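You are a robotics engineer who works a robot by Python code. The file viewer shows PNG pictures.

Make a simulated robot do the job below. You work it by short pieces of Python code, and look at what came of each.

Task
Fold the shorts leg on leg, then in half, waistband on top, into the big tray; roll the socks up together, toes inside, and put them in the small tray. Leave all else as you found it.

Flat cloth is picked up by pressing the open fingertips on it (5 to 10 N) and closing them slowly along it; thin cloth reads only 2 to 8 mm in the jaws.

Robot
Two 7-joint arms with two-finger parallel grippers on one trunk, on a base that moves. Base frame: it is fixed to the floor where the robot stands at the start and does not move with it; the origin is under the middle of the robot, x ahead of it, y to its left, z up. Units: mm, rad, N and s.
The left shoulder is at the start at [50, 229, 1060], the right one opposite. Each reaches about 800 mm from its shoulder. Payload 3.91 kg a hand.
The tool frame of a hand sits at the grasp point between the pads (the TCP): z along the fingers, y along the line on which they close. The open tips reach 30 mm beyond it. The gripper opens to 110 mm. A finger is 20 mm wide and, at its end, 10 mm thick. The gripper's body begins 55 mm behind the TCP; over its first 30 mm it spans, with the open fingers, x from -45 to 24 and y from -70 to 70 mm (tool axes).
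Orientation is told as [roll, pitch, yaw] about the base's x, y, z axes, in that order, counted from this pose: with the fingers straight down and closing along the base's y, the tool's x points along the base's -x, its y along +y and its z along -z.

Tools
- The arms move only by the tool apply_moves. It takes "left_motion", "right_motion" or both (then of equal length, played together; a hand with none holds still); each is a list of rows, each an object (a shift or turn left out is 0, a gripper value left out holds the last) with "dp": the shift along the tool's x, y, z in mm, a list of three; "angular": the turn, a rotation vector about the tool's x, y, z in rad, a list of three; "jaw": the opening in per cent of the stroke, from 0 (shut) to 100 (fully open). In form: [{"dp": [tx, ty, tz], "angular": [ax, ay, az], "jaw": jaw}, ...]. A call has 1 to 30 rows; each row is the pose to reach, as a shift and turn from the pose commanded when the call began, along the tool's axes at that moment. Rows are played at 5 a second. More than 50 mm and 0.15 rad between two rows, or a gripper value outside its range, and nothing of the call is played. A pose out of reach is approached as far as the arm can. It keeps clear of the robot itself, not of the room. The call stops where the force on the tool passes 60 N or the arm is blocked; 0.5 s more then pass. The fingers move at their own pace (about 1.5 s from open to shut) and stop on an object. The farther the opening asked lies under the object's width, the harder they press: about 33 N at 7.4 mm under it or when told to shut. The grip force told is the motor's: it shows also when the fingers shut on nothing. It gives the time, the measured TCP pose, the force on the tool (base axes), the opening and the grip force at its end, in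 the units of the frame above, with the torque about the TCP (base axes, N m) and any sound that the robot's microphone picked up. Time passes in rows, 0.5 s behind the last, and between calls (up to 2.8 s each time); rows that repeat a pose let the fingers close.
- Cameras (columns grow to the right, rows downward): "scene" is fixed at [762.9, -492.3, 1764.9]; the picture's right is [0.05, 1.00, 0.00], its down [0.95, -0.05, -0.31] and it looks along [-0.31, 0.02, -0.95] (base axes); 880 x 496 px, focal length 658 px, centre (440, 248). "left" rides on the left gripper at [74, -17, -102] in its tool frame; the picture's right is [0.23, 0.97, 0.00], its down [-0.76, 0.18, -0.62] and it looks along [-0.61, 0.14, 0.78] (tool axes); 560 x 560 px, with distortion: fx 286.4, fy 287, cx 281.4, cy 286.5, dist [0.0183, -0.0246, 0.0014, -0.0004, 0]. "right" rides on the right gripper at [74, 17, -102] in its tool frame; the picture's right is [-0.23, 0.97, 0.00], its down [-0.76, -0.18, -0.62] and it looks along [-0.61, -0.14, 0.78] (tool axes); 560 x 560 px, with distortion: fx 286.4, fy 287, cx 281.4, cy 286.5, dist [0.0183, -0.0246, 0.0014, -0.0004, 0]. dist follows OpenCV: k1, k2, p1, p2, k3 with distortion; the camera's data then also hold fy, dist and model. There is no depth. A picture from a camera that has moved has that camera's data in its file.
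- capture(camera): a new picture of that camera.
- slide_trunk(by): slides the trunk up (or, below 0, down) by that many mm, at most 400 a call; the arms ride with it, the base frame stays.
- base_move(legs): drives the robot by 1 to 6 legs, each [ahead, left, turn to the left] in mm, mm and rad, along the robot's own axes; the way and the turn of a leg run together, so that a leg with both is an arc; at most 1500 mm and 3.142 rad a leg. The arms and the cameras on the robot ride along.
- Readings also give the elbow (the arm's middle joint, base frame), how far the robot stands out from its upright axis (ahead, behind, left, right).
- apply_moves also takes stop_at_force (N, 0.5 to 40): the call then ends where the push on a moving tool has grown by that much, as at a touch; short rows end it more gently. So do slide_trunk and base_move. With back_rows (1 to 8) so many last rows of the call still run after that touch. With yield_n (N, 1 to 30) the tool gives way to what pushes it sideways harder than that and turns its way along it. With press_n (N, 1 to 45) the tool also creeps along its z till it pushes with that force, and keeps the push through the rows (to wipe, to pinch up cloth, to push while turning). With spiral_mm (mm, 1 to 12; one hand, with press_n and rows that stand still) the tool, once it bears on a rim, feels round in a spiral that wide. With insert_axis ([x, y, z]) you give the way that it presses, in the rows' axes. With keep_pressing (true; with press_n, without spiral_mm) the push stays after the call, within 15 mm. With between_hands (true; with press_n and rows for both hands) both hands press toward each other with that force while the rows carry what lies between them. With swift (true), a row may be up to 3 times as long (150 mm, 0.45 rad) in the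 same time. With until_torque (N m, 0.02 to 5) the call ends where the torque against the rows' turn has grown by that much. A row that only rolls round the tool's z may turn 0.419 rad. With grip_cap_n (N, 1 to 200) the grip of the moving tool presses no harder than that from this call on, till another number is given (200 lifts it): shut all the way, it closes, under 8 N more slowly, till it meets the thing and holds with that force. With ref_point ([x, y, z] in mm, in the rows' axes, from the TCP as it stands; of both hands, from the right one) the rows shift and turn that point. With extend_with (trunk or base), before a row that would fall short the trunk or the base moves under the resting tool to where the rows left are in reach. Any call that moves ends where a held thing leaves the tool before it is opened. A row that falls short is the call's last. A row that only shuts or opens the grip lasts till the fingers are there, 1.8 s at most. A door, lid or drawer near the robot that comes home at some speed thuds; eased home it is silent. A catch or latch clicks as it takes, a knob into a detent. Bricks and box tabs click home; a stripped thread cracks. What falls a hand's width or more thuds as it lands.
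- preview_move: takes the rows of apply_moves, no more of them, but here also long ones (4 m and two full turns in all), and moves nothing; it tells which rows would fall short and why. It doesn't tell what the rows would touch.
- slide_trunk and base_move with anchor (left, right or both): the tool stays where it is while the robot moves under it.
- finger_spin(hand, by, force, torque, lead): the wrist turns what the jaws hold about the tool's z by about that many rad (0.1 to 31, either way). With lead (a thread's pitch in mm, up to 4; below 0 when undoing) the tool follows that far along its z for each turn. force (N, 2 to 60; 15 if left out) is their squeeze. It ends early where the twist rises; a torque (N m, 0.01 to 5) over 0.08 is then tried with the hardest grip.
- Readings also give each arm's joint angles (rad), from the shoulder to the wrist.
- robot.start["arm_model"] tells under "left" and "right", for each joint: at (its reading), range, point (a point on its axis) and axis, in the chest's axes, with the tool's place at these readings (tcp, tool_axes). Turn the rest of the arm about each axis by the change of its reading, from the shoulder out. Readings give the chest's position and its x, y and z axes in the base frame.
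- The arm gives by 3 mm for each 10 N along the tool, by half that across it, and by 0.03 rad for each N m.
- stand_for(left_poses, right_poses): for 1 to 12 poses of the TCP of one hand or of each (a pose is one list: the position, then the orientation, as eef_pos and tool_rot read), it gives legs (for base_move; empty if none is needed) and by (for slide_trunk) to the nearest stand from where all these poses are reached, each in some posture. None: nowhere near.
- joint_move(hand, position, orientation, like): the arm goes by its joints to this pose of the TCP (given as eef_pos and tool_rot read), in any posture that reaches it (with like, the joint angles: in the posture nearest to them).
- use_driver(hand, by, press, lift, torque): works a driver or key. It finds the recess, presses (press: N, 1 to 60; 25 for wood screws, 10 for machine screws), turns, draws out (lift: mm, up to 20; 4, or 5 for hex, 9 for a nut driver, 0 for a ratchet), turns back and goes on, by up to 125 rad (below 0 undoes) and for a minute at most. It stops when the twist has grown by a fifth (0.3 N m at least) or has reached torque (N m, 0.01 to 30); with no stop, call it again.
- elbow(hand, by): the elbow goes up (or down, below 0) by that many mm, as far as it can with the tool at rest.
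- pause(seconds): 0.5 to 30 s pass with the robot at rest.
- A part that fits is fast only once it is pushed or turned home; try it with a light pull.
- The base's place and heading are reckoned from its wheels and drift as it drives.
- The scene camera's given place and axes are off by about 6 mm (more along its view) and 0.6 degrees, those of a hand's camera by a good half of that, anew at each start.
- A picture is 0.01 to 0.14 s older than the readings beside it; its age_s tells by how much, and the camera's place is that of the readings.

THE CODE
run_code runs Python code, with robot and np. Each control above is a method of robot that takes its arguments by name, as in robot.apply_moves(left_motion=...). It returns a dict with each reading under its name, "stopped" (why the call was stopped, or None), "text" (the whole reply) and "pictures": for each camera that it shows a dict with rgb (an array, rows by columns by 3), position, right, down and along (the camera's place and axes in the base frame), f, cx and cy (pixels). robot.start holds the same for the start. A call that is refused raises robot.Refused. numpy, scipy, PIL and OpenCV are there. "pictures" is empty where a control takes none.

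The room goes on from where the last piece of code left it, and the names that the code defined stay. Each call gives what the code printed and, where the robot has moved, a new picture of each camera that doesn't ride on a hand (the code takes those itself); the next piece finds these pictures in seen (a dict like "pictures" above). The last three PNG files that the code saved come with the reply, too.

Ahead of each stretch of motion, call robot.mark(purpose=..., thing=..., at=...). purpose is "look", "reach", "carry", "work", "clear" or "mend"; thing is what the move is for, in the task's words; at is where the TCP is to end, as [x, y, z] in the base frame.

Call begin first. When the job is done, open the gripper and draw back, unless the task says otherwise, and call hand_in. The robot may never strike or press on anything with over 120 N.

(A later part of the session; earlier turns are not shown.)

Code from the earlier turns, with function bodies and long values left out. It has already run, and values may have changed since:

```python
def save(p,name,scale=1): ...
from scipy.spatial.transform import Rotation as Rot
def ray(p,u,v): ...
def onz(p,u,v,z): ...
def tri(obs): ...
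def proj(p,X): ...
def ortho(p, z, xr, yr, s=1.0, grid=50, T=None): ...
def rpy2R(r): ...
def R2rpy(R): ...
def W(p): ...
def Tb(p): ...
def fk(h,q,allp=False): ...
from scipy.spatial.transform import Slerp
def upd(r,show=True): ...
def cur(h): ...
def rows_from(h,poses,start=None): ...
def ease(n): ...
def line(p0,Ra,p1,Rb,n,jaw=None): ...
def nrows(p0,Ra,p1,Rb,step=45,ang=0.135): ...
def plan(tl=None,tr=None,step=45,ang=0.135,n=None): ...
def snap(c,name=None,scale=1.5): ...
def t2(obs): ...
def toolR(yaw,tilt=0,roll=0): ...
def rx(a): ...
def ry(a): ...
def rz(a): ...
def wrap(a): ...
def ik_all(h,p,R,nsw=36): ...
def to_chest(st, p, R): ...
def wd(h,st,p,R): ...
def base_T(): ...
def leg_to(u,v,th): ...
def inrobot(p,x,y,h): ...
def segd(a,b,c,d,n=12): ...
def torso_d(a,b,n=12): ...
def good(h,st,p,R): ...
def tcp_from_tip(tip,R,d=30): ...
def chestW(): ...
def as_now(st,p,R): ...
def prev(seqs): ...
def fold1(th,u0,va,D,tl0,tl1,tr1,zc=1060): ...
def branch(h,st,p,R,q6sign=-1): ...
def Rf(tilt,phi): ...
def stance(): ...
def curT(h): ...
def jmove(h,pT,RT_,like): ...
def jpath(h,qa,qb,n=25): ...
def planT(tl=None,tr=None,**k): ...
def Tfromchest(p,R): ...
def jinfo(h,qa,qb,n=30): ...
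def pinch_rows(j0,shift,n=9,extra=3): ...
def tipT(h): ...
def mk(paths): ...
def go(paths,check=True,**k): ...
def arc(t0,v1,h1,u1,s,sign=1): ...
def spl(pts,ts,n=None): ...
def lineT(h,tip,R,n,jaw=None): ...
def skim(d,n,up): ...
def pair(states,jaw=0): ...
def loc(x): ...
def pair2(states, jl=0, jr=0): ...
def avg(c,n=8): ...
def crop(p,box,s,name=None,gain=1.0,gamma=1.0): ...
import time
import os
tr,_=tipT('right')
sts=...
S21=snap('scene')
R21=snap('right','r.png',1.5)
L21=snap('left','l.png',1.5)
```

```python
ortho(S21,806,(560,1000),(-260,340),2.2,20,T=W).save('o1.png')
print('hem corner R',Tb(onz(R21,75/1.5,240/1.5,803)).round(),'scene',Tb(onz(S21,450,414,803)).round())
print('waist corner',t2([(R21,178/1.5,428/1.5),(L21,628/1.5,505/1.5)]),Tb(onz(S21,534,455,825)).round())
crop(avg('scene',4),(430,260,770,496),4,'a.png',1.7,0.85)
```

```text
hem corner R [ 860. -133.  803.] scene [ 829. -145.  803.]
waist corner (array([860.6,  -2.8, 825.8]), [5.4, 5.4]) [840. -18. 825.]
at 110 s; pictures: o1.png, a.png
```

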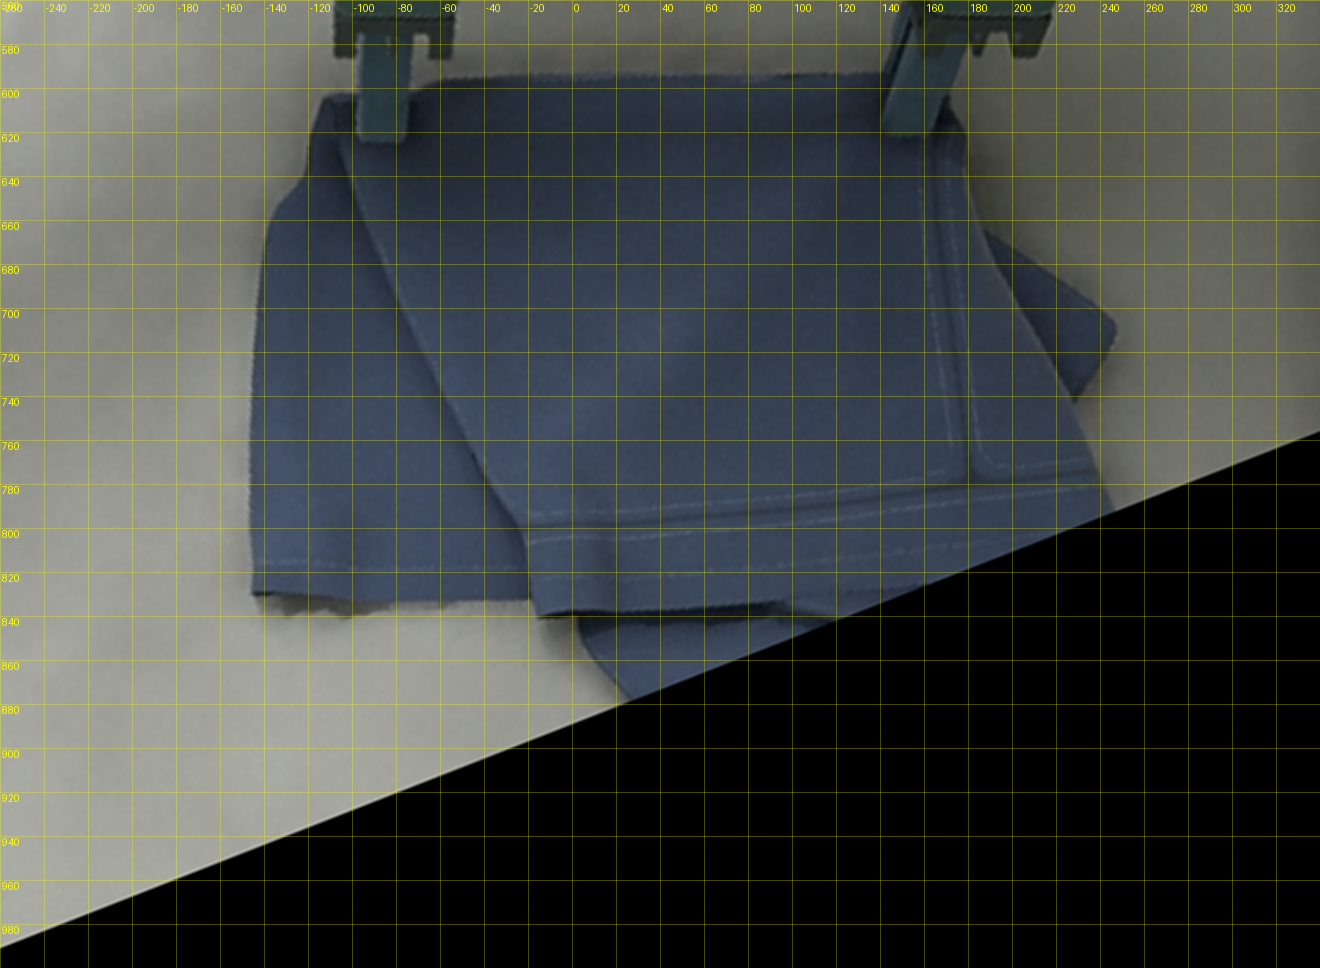

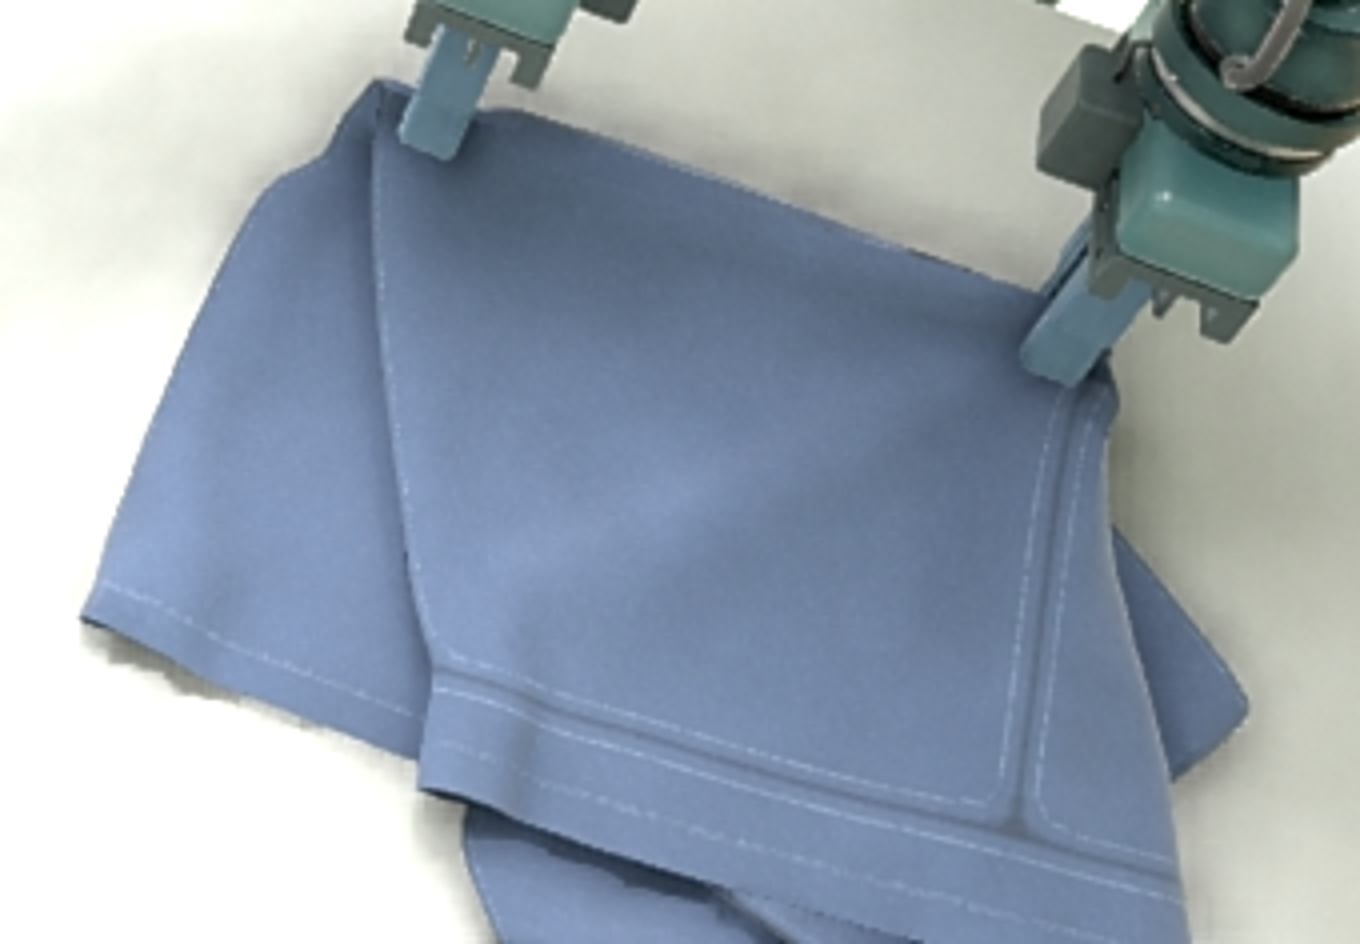

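```python
def Rg(yaw,tilt=0,lean=0,side=0):
    # lean: fingers toward +u, side: fingers toward +v (table axes); tilt: toward the hand's heading
    return rx(side)@ry(-lean)@toolR(yaw,tilt)
tl,_=tipT('left');tr,_=tipT('right');H=np.pi/2
A=spl([[*tr,H,0.5],[*(tr+[0,0,2]),H,0.5],[*(tr+[-12,0,45]),H-0.1,0.45],[740,-170,925,0.6,0.15],[815,-230,915,0,0]],[0,2,5,12,19])
B=spl([[*tl,-H,0.5],[*(tl+[0,0,2]),-H,0.5],[*(tl+[-12,0,45]),-H+0.1,0.45],[750,70,920,-0.6,0.15],[835,8,875,0,0]],[0,2,5,12,19])
jw=[25,40]+[45]*17
robot.mark(purpose='mend',thing='shorts: take the top leg by its waist and hem corners',at=W([840,5,842]).tolist())
r=go({'left':[(b[:3],Rg(b[3],0,b[4]),j) for b,j in zip(B,jw)],'right':[(a[:3],Rg(a[3],0,a[4]),j) for a,j in zip(A,jw)]})
S22=snap('scene');R22=snap('right','r.png',1.5);L22=snap('left','l.png',1.5)
```

```text
Traceback (most recent call last):
  File "code55", line 10, in <module>
    r=go({'left':[(b[:3],Rg(b[3],0,b[4]),j) for b,j in zip(B,jw)],'right':[(a[:3],Rg(a[3],0,a[4]),j) for a,j in zip(A,jw)]})
  File "code28", line 12, in go
    return upd(robot.apply_moves(**m,**k))
               ~~~~~~~~~~~~~~~~~^^^^^^^^^
Refused: row 9 steps farther than a row can; nothing moved
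at 110 s; pictures: scene
```

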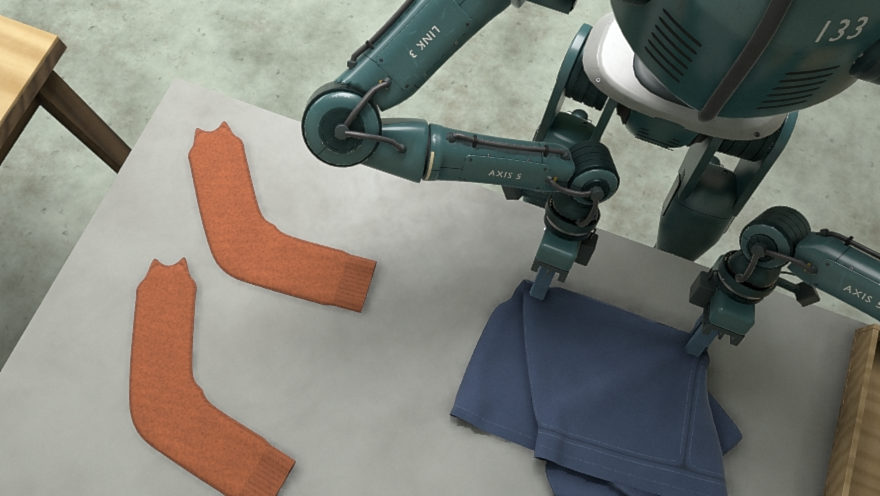

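```python
def retime(paths,dmax=45,amax=0.138):
    full={h:[(*tipT(h),None)]+list(ps) for h,ps in paths.items()}
    n=len(next(iter(paths.values())));dt=np.ones(n)
    for h,ps in full.items():
        for i in range(n):
            d=np.linalg.norm(tcp_from_tip(*ps[i+1][:2])-tcp_from_tip(*ps[i][:2]));a=Rot.from_matrix(ps[i][1].T@ps[i+1][1]).magnitude()
            dt[i]=max(dt[i],d/dmax,a/amax)
    if dt.max()<=1: return paths
    T=np.r_[0,np.cumsum(dt)];N=int(np.ceil(T[-1]));ts=np.linspace(0,T[-1],N+1)[1:];ts[-1]=T[-1];out={}
    for h,ps in full.items():
        sl=Slerp(T,Rot.from_matrix([p[1] for p in ps]));Pp=np.array([p[0] for p in ps])
        out[h]=[(np.array([np.interp(t,T,Pp[:,k]) for k in range(3)]),sl(t).as_matrix(),ps[min(n,max(1,int(np.searchsorted(T,t-1e-9))))][2]) for t in ts]
    return out
def go(paths,check=True,**k):
    paths=retime(paths);n=len(next(iter(paths.values())));nc=int(np.ceil(n/30));r=None
    cuts=np.linspace(0,n,nc+1).round().astype(int)
    if check:
        idx=np.unique(np.linspace(0,n-1,min(n,30)).round().astype(int))
        t_=robot.preview_move(**mk({h:[ps[i] for i in idx] for h,ps in paths.items()}))['text']
        if 'every row' not in t_: print('NOT MOVED:',t_);return None
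    for a,b in zip(cuts[:-1],cuts[1:]):
        r=upd(robot.apply_moves(**mk({h:ps[a:b] for h,ps in paths.items()}),**k),b==n)
        if r['stopped']: upd(r);break
    return r
r=go({'left':[(b[:3],Rg(b[3],0,b[4]),j) for b,j in zip(B,jw)],'right':[(a[:3],Rg(a[3],0,a[4]),j) for a,j in zip(A,jw)]})
S22=snap('scene');R22=snap('right','r.png',1.5);L22=snap('left','l.png',1.5)
```

```text
t 114.8 stopped None
  left T [834.    7.3 905.3] rpyT [-0.004  0.002  0.002] F [-0.  -0.1  0. ] w 49.3 g 0.0 q [1.386, 0.086, -1.63, 1.066, 1.449, -1.414, 1.0] elbT [ 657.  246. 1144.]
  right T [ 815.5 -229.9  944.8] rpyT [-0.002  0.     0.002] F [-0.1  0.3  0.4] w 49.5 g 0.1 q [1.319, 0.761, -1.41, 1.518, 1.389, -1.548, 0.74] elbT [ 582. -417. 1146.]
  chestT [ 301.2   12.1 1201.6] base [281.4, -114.1, -0.425] out [580.0, 300.0, 300.0, 500.0]
at 115 s; pictures: scene, r.png, l.png
```

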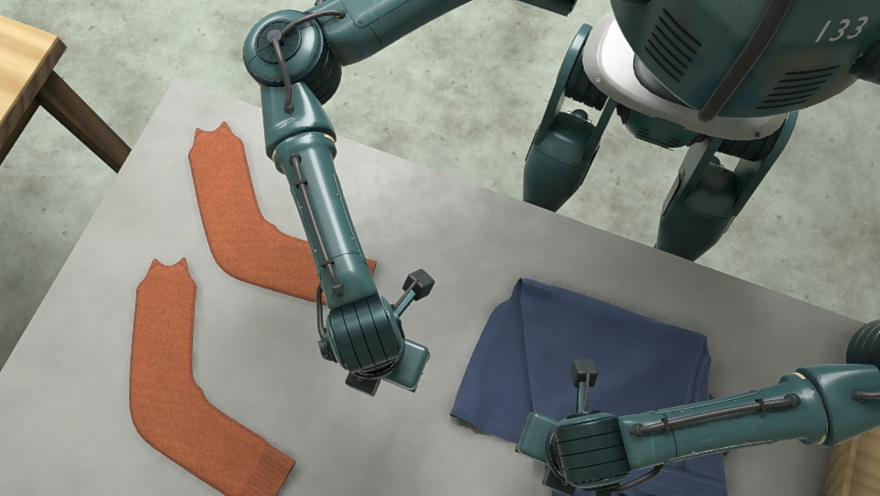

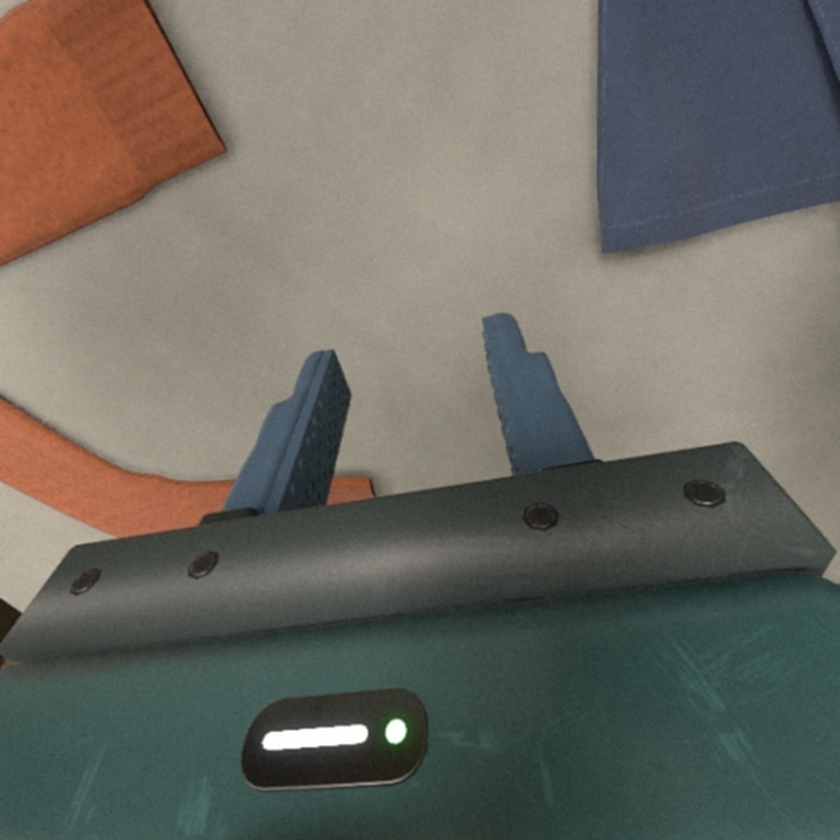

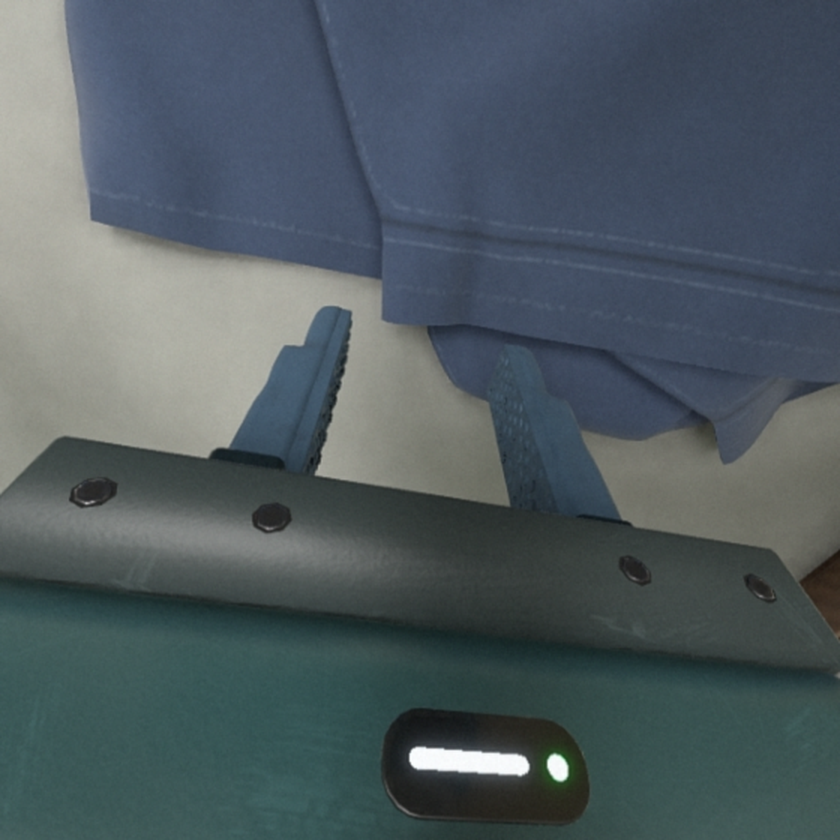

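```python
print('hem corner R',Tb(onz(R22,603/1.5,253/1.5,802)).round(1),'L',Tb(onz(L22,91/1.5,220/1.5,802)).round(1),'scene',Tb(onz(S22,450,414,802)).round(1))
for z in(805,815,825,835):
    print(z,'corner',Tb(onz(L22,383/1.5,321/1.5,z)).round(1),'scene',Tb(onz(S21,535,457,z)).round(1),' seam',Tb(onz(L22,381/1.5,221/1.5,z)).round(1),Tb(onz(S21,538,426,z)).round(1))
print('tri w/ L21',t2([(L22,383/1.5,321/1.5),(L21,626/1.5,505/1.5)]))
ortho(L22,820,(740,960),(-160,200),3,20,T=W).save('o1.png')
crop(avg('left',6),(180,90,480,320),4,'a.png',1.7,0.9)
```

```text
hem corner R [ 833.1 -132.9  802. ] L [ 837.5 -141.5  802. ] scene [ 829.3 -144.9  802. ]
805 corner [853.7  -8.1 805. ] scene [840.6 -13.8 805. ]  seam [808.7 -16.8 805. ] [799.6 -23.3 805. ]
815 corner [849.1  -8.1 815. ] scene [841.2 -15.  815. ]  seam [806.3 -16.4 815. ] [800.6 -24.5 815. ]
825 corner [844.5  -8.2 825. ] scene [841.8 -16.3 825. ]  seam [803.9 -16.  825. ] [801.6 -25.6 825. ]
835 corner [839.9  -8.2 835. ] scene [842.4 -17.5 835. ]  seam [801.6 -15.6 835. ] [802.7 -26.7 835. ]
tri w/ L21 (array([847.7,  -2.6, 830.8]), [7.7, 7.7])
at 115 s; pictures: o1.png, a.png
```

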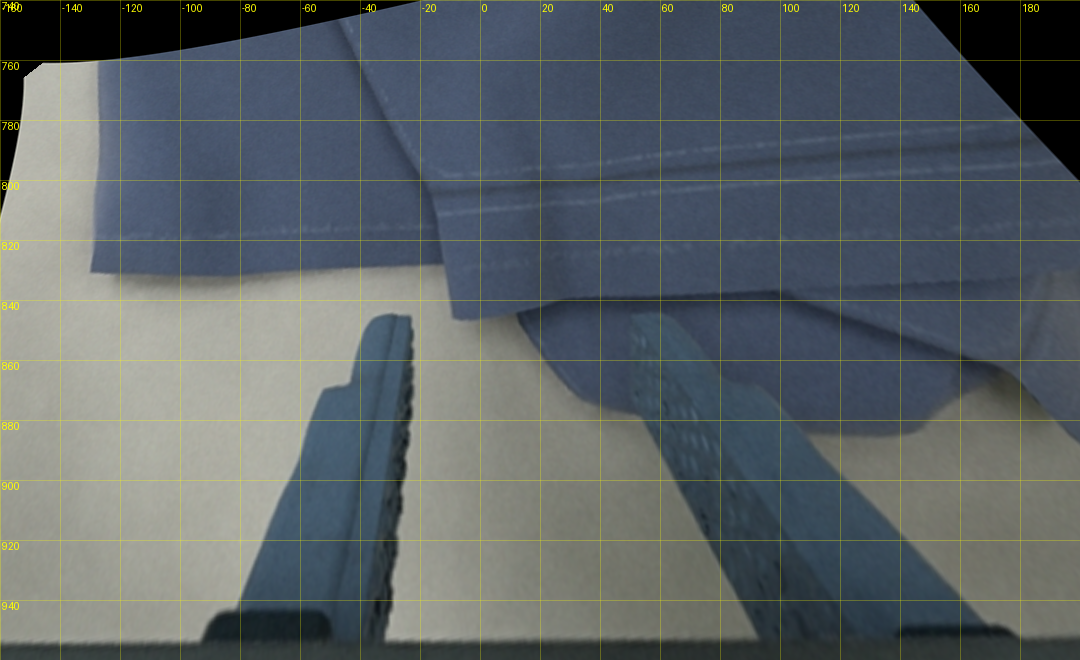

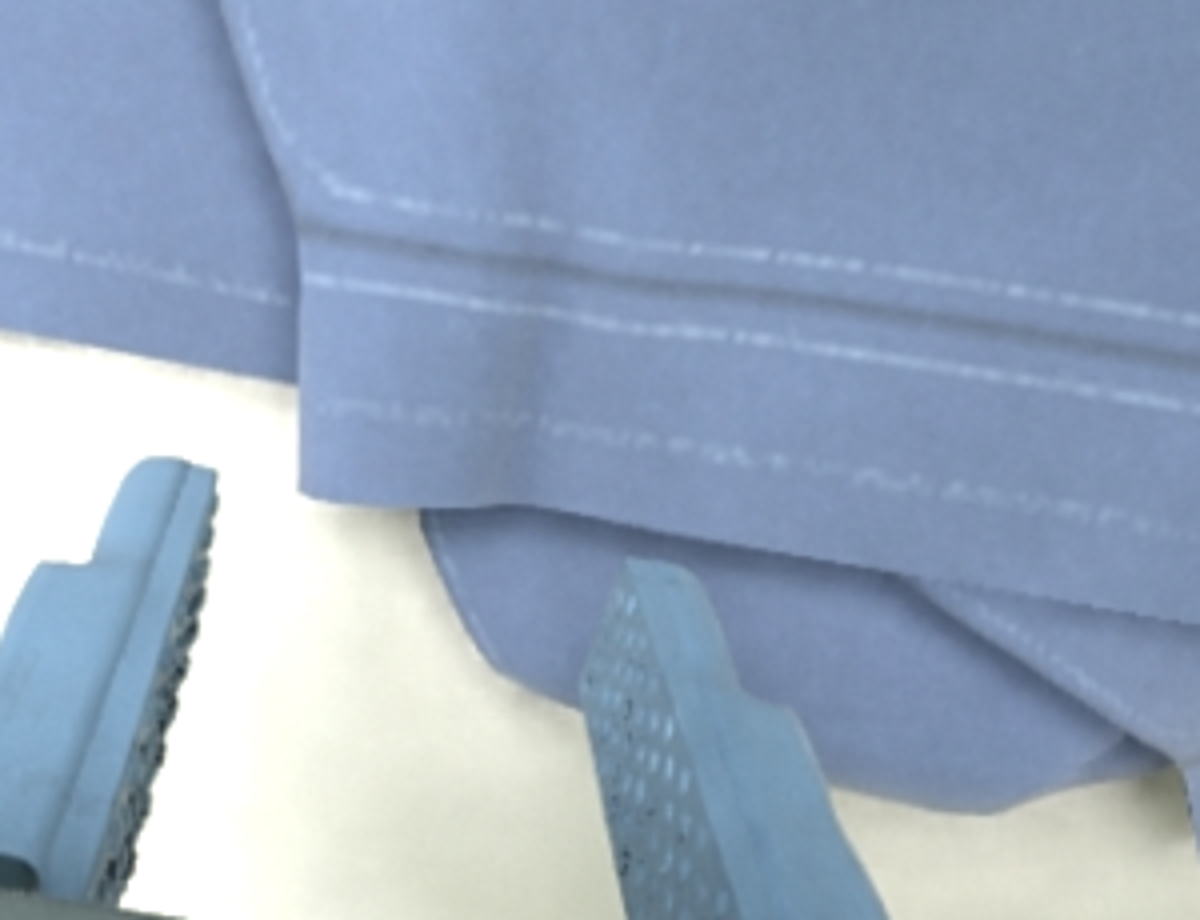

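```python
r=go({'left':lineT('left',[828,3,822],toolR(0),4)})
r=upd(robot.apply_moves(left_motion=[{'dp':[0,0,0]}]*8,press_n=2.5))
L23=snap('left','l0.png',1.5)
```

```text
t 115.9 stopped None
  left T [828.4   3.6 851.5] rpyT [-0.004  0.     0.002] F [ 0.6 -0.3 -0.1] w 49.3 g 0.1 q [1.292, 0.049, -1.656, 0.993, 1.388, -1.335, 0.983] elbT [ 650.  235. 1114.]
  right T [ 815.6 -229.7  945.2] rpyT [-0.002 -0.002  0.002] F [-0.2  0.2  0.2] w 49.5 g 0.1 q [1.321, 0.761, -1.41, 1.518, 1.388, -1.548, 0.74] elbT [ 582. -417. 1146.]
  chestT [ 301.2   12.1 1201.6] base [281.4, -114.1, -0.425] out [570.0, 300.0, 300.0, 500.0]
t 117.8 stopped None
  left T [828.4   3.9 843.2] rpyT [-0.004  0.    -0.   ] F [-0.1 -0.4  0.1] w 49.3 g 0.1 q [1.276, 0.042, -1.66, 0.972, 1.381, -1.323, 0.972] elbT [ 649.  233. 1110.]
  right T [ 815.6 -229.8  945.1] rpyT [-0.002 -0.002  0.002] F [-0.2  0.2  0.2] w 49.5 g 0.1 q [1.321, 0.761, -1.41, 1.518, 1.388, -1.548, 0.74] elbT [ 582. -417. 1146.]
  chestT [ 301.2   12.1 1201.6] base [281.4, -114.1, -0.425] out [570.0, 300.0, 300.0, 500.0]
at 118 s; pictures: scene, l0.png
```

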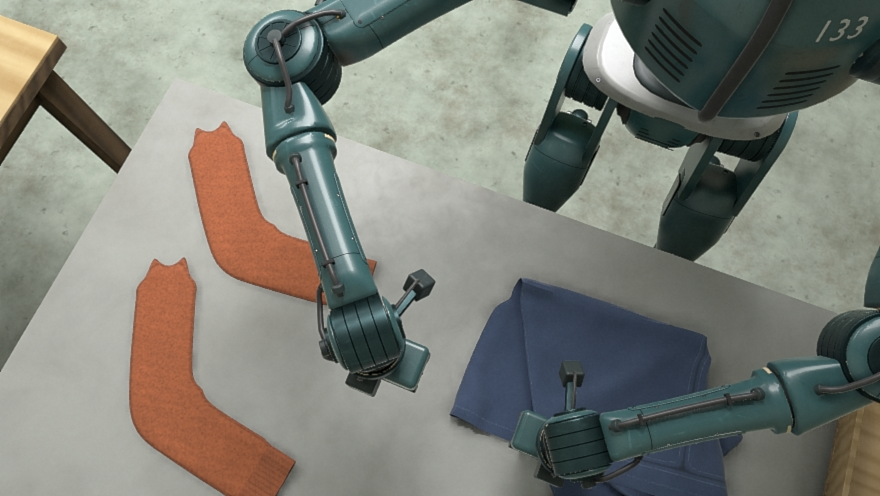

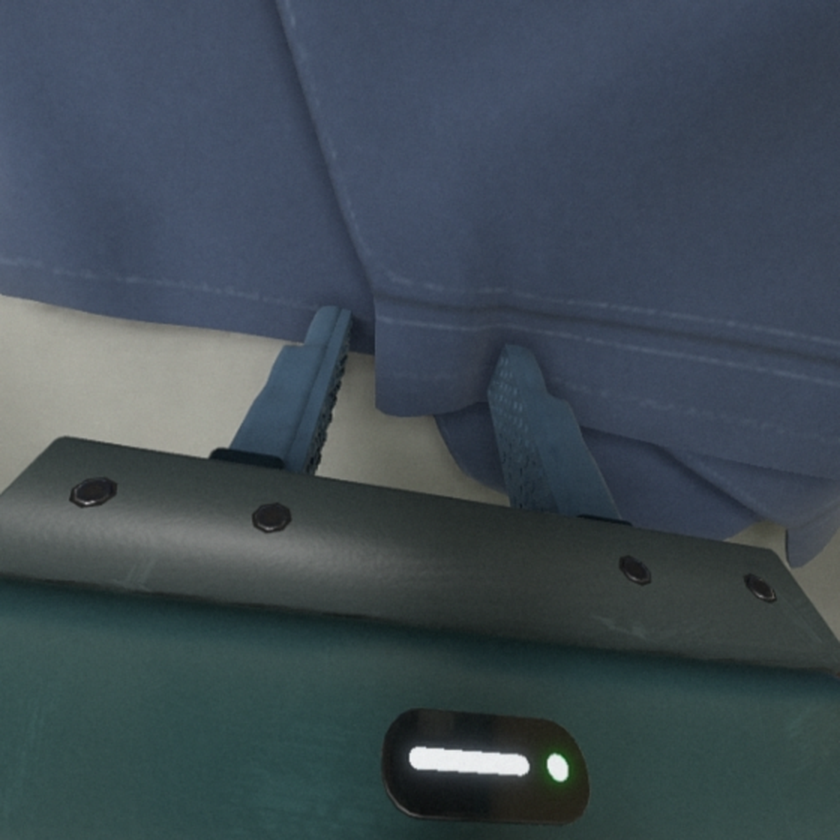

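```python
rows=[{'dp':[0,8*min(1,(i+1)/7),1.5],'jaw':float(max(0,45-(i+1)*6.5))} for i in range(10)]
r=upd(robot.apply_moves(left_motion=rows))
L24=snap('left','l0.png',1.5)
tl,_=tipT('left');tr,_=tipT('right')
if r['left_gripper_width']>3:
    B=spl([[*tl,0],[*(tl+[-8,0,45]),0.05],[790,75,935,0.5]],[0,4,10])
    A=spl([tr,tr+[0,5,0],[818,-132,850]],[0,4,10])
    r=go({'left':[(b[:3],toolR(b[3]),0) for b in B],'right':[(a,toolR(0),38) for a in A]})
    R25=snap('right','r.png',1.5);L25=snap('left','l.png',1.5)
```

```text
t 119.9 stopped None
  left T [828.3  11.1 841.9] rpyT [ 0.  0. -0.] F [-0.  -0.7  0.5] w 8.3 g 12.9 q [1.274, 0.065, -1.658, 0.993, 1.375, -1.323, 0.972] elbT [ 649.  239. 1109.]
  right T [ 815.6 -229.8  945.1] rpyT [-0.002 -0.002  0.002] F [-0.1  0.2  0.2] w 49.5 g 0.0 q [1.321, 0.761, -1.41, 1.518, 1.388, -1.548, 0.74] elbT [ 582. -417. 1146.]
  chestT [ 301.1   12.1 1201.6] base [281.4, -114.1, -0.427] out [570.0, 300.0, 300.0, 500.0]
t 122.4 stopped None
  left T [790.   74.8 965. ] rpyT [ 0.003 -0.007  0.498] F [ 0.3 -0.3 -0.5] w 7.8 g 10.7 q [1.459, 0.384, -1.559, 1.518, 1.463, -1.541, 1.635] elbT [ 645.  337. 1167.]
  right T [ 818.  -132.3  879.6] rpyT [-0.002  0.     0.002] F [ 0.4  0.2 -0.2] w 41.5 g 0.1 q [1.246, 0.506, -1.487, 1.398, 1.302, -1.45, 0.892] elbT [ 616. -351. 1112.]
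  chestT [ 301.    12.  1199.6] base [281.4, -114.1, -0.427] out [570.0, 300.0, 390.0, 430.0]
at 123 s; pictures: scene, l0.png, r.png, l.png
```

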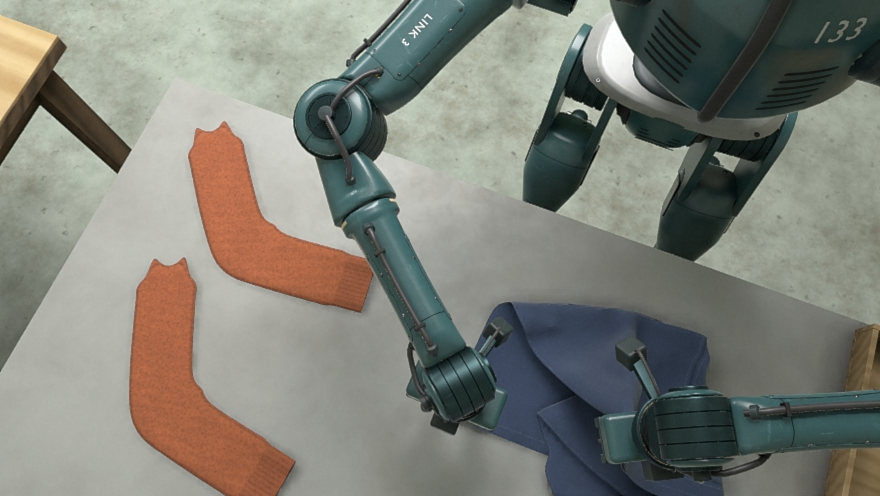

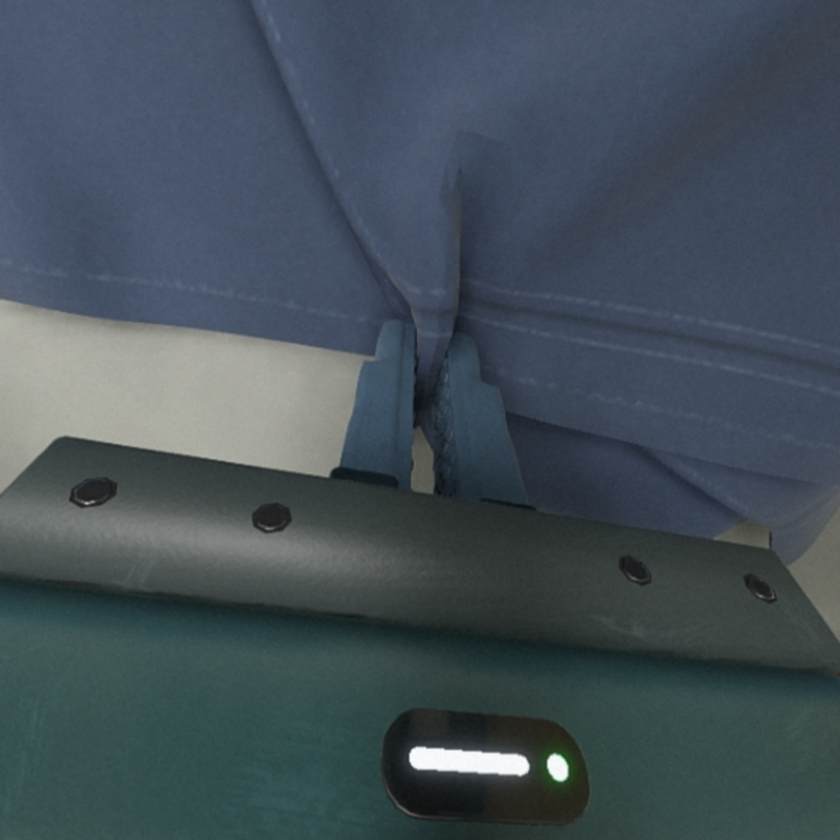

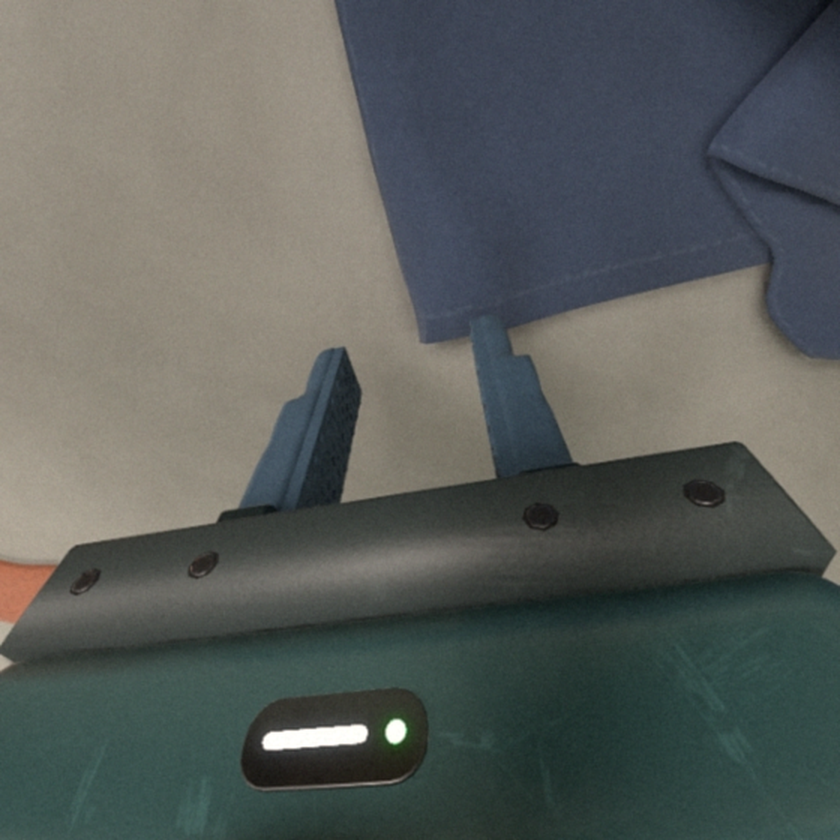

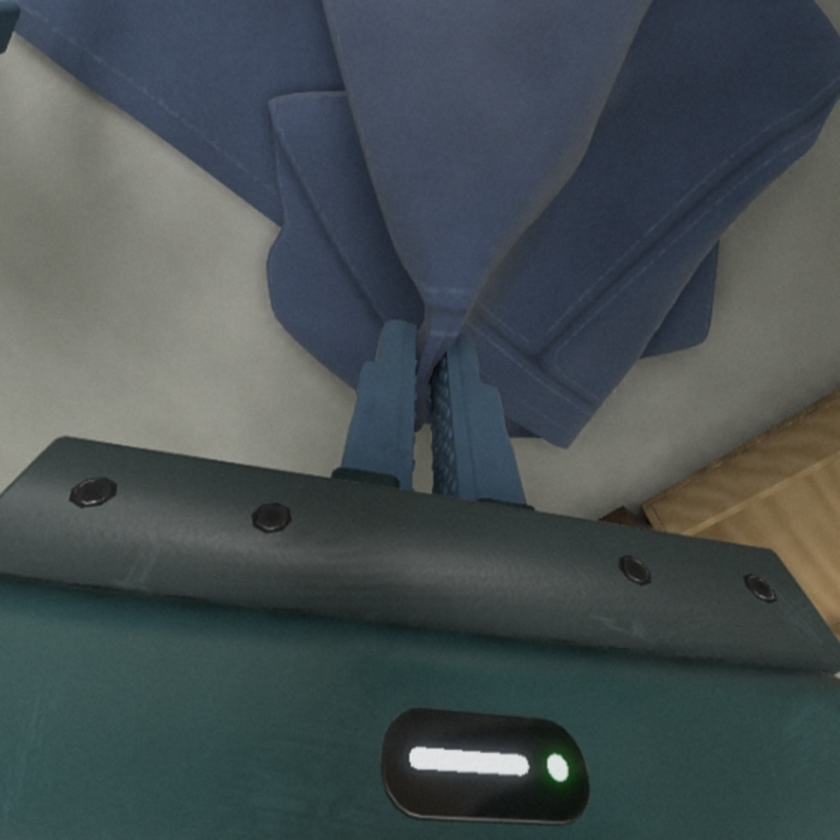

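```python
hc=Tb(onz(R25,421/1.5,342/1.5,803));print(hc,Tb(onz(R25,398/1.5,250/1.5,803)))
Rq=Rg(0,0,0,0.05)   # outer (-v) finger lower
print((Rq@[0,-20,0]).round(1))
r=go({'right':lineT('right',[hc[0]-17,hc[1]+16,810],Rq,3)})
r=upd(robot.apply_moves(right_motion=[{'dp':[0,0,0]}]*6,press_n=7,keep_pressing=True))
R26=snap('right','r0.png',1.5)
r=upd(robot.apply_moves(right_motion=pinch_rows(38,17,7,3),press_n=7))
R27=snap('right','r.png',1.5)
```

```text
[ 832.7770157  -136.49439412  803.        ] [ 791.45595347 -136.20854059  803.        ]
[  0. -20.  -1.]
t 123.6 stopped None
  left T [790.1  74.8 964.6] rpyT [ 0.005 -0.007  0.496] F [ 0.3 -0.3 -0.4] w 7.8 g 10.7 q [1.459, 0.384, -1.559, 1.517, 1.463, -1.541, 1.634] elbT [ 646.  337. 1167.]
  right T [ 815.2 -121.1  840.8] rpyT [0.047 0.003 0.002] F [0.4 0.2 0.2] w 41.5 g 0.2 q [1.169, 0.478, -1.485, 1.339, 1.279, -1.358, 0.862] elbT [ 612. -343. 1090.]
  chestT [ 301.    12.3 1199.7] base [281.4, -114.1, -0.425] out [560.0, 300.0, 380.0, 420.0]
t 125.2 stopped None
  left T [789.3  74.7 964.8] rpyT [ 0.003 -0.007  0.496] F [ 0.6 -0.3 -0.4] w 7.8 g 11.1 q [1.459, 0.384, -1.559, 1.518, 1.463, -1.541, 1.635] elbT [ 646.  337. 1167.]
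  right T [ 815.9 -120.7  832.7] rpyT [0.049 0.    0.002] F [-1.2 -0.9  7.9] w 41.1 g 0.0 q [1.155, 0.469, -1.487, 1.319, 1.269, -1.342, 0.853] elbT [ 611. -341. 1086.]
  chestT [ 300.4   12.3 1199.7] base [281.4, -114.1, -0.427] out [560.0, 300.0, 390.0, 420.0]
t 127.4 stopped None
  left T [789.5  74.8 964.9] rpyT [ 0.005 -0.007  0.496] F [ 0.3 -0.2 -0.7] w 7.8 g 11.3 q [1.459, 0.384, -1.559, 1.518, 1.463, -1.541, 1.635] elbT [ 646.  337. 1167.]
  right T [ 816.3 -104.5  833.6] rpyT [0.054 0.005 0.003] F [-1.1 -2.   6.5] w 5.3 g 6.2 q [1.155, 0.429, -1.482, 1.299, 1.267, -1.349, 0.869] elbT [ 616. -329. 1084.]
  chestT [ 300.5   12.2 1199.7] base [281.4, -114.1, -0.427] out [570.0, 300.0, 390.0, 400.0]
at 127 s; pictures: scene, r0.png, r.png
```

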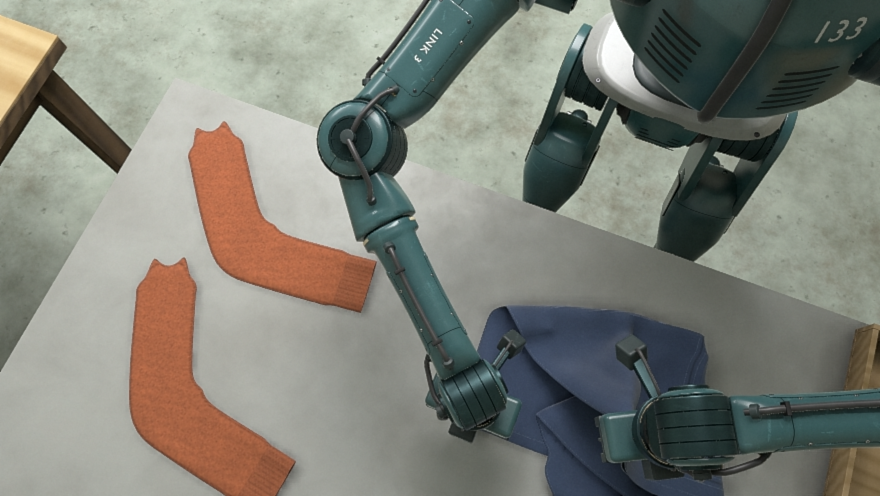

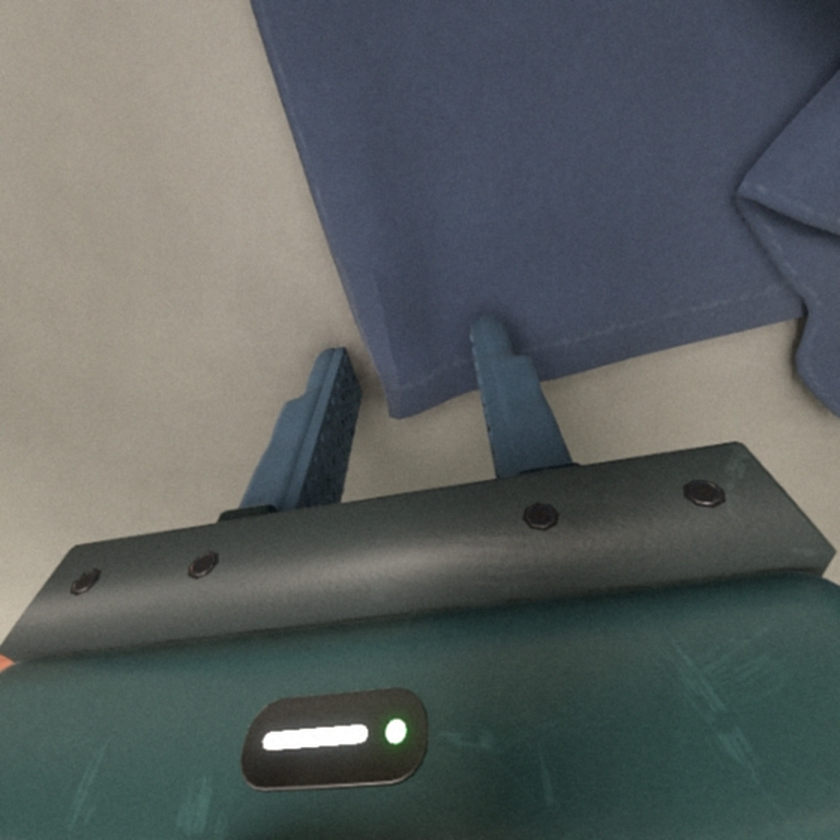

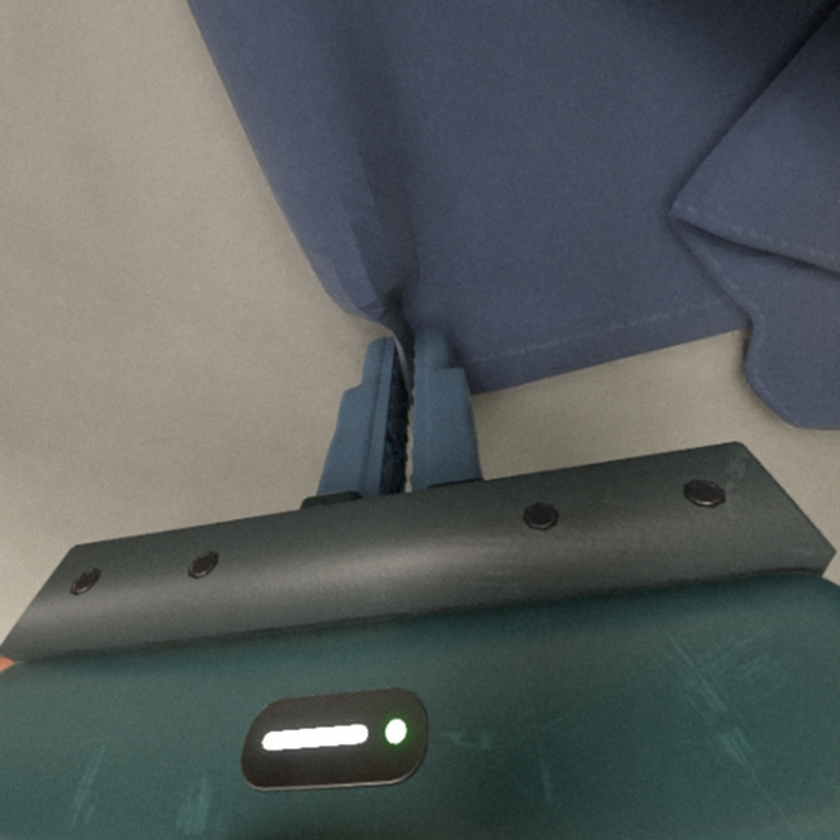

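```python
r=upd(robot.apply_moves(left_motion=[{'jaw':0.0}]*2,right_motion=[{'jaw':0.0}]*2,grip_cap_n=30));print(r['text'][-300:])
```

```text
t 127.9 stopped None
  left T [789.5  74.8 965. ] rpyT [ 0.005 -0.007  0.496] F [ 0.2 -0.2 -0.8] w 7.8 g 11.0 q [1.459, 0.384, -1.559, 1.518, 1.463, -1.541, 1.635] elbT [ 645.  338. 1167.]
  right T [ 816.3 -104.5  833.6] rpyT [0.054 0.005 0.003] F [-0.8 -2.1  6.5] w 5.3 g 5.8 q [1.155, 0.429, -1.482, 1.299, 1.267, -1.351, 0.869] elbT [ 616. -329. 1084.]
  chestT [ 300.5   12.2 1199.7] base [281.4, -114.1, -0.427] out [570.0, 300.0, 390.0, 400.0]
ool's z of: [2.967, -3.84]
trunk travel left (down, up): [-421.0, 82.0]
robot x, y, heading: [281.4, -114.1, -0.427]
stands out: [570.0, 300.0, 390.0, 400.0]
chest position: [278.7, -113.0, 1199.7]
chest axes: [[0.9089, -0.4171, 0.0006], [0.4171, 0.9089, 0.0], [-0.0005, 0.0002, 1.0]]
stops so far: 1
at 128 s; pictures: scene
```

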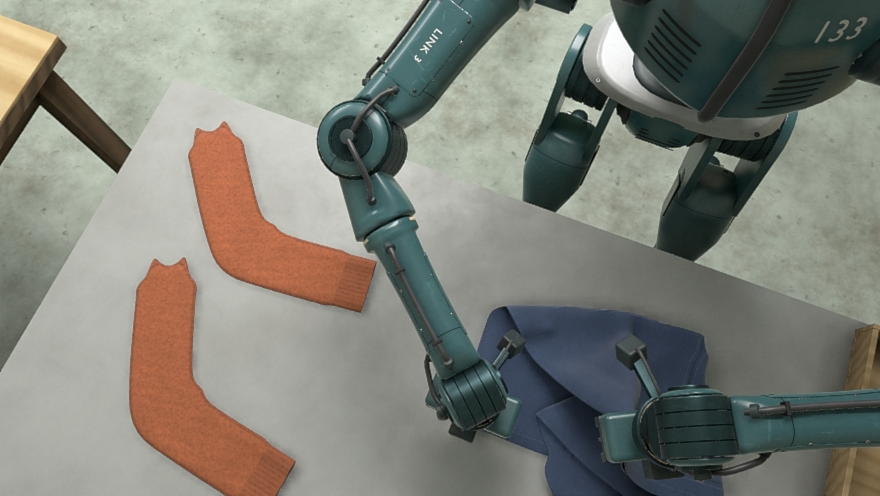

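```python
r=upd(robot.apply_moves(right_motion=[{'jaw':3.0},{'jaw':0.0},{'jaw':0.0}],grip_cap_n=200))
R28=snap('right','r.png',1.5)
```

```text
t 133.9 stopped None
  left T [789.8  74.9 964.7] rpyT [ 0.005 -0.007  0.496] F [ 0.2 -0.  -0.8] w 7.8 g 11.5 q [1.459, 0.384, -1.559, 1.518, 1.463, -1.541, 1.635] elbT [ 645.  338. 1167.]
  right T [ 816.2 -104.6  834.1] rpyT [0.054 0.007 0.002] F [-0.6 -0.5  1.5] w 4.9 g 4.6 q [1.155, 0.431, -1.48, 1.302, 1.269, -1.353, 0.871] elbT [ 616. -329. 1084.]
  chestT [ 300.9   12.2 1199.6] base [281.4, -114.1, -0.425] out [570.0, 300.0, 390.0, 400.0]
at 134 s; pictures: scene, r.png
```

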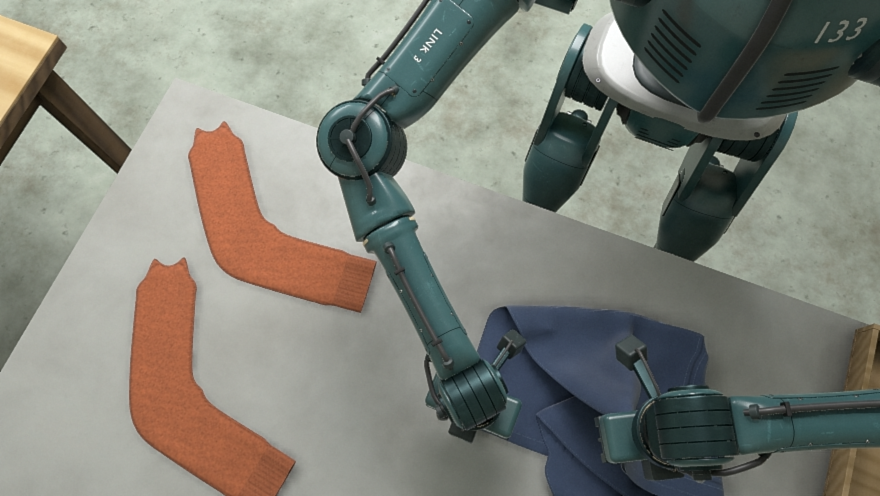

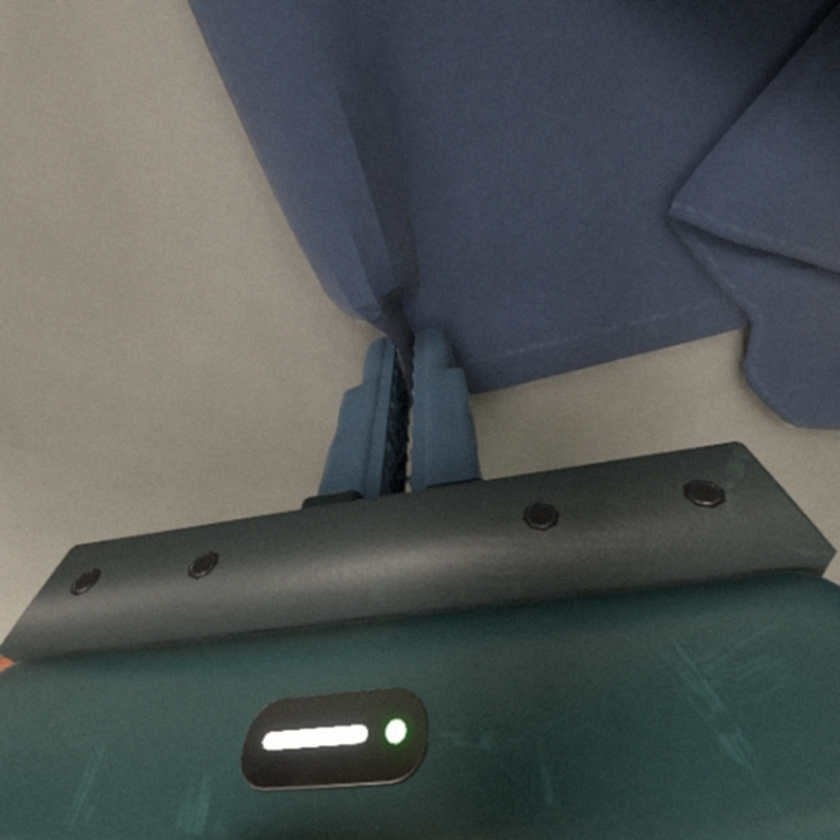

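```python
r=upd(robot.apply_moves(right_motion=[{'jaw':12.0},{'jaw':0.0},{'jaw':0.0}],press_n=5))
R28=snap('right','r.png',1.5)
```

```text
t 139.7 stopped None
  left T [789.7  74.9 964.9] rpyT [ 0.003 -0.007  0.496] F [ 0.3 -0.3 -0.9] w 7.8 g 11.1 q [1.459, 0.384, -1.559, 1.518, 1.463, -1.541, 1.635] elbT [ 645.  338. 1167.]
  right T [ 816.9 -103.9  833.7] rpyT [0.056 0.005 0.004] F [-1.2  0.8  4.8] w 4.4 g 5.5 q [1.154, 0.428, -1.478, 1.295, 1.269, -1.351, 0.866] elbT [ 616. -329. 1084.]
  chestT [ 300.7   12.3 1199.7] base [281.4, -114.1, -0.425] out [570.0, 300.0, 390.0, 400.0]
at 140 s; pictures: scene, r.png
```

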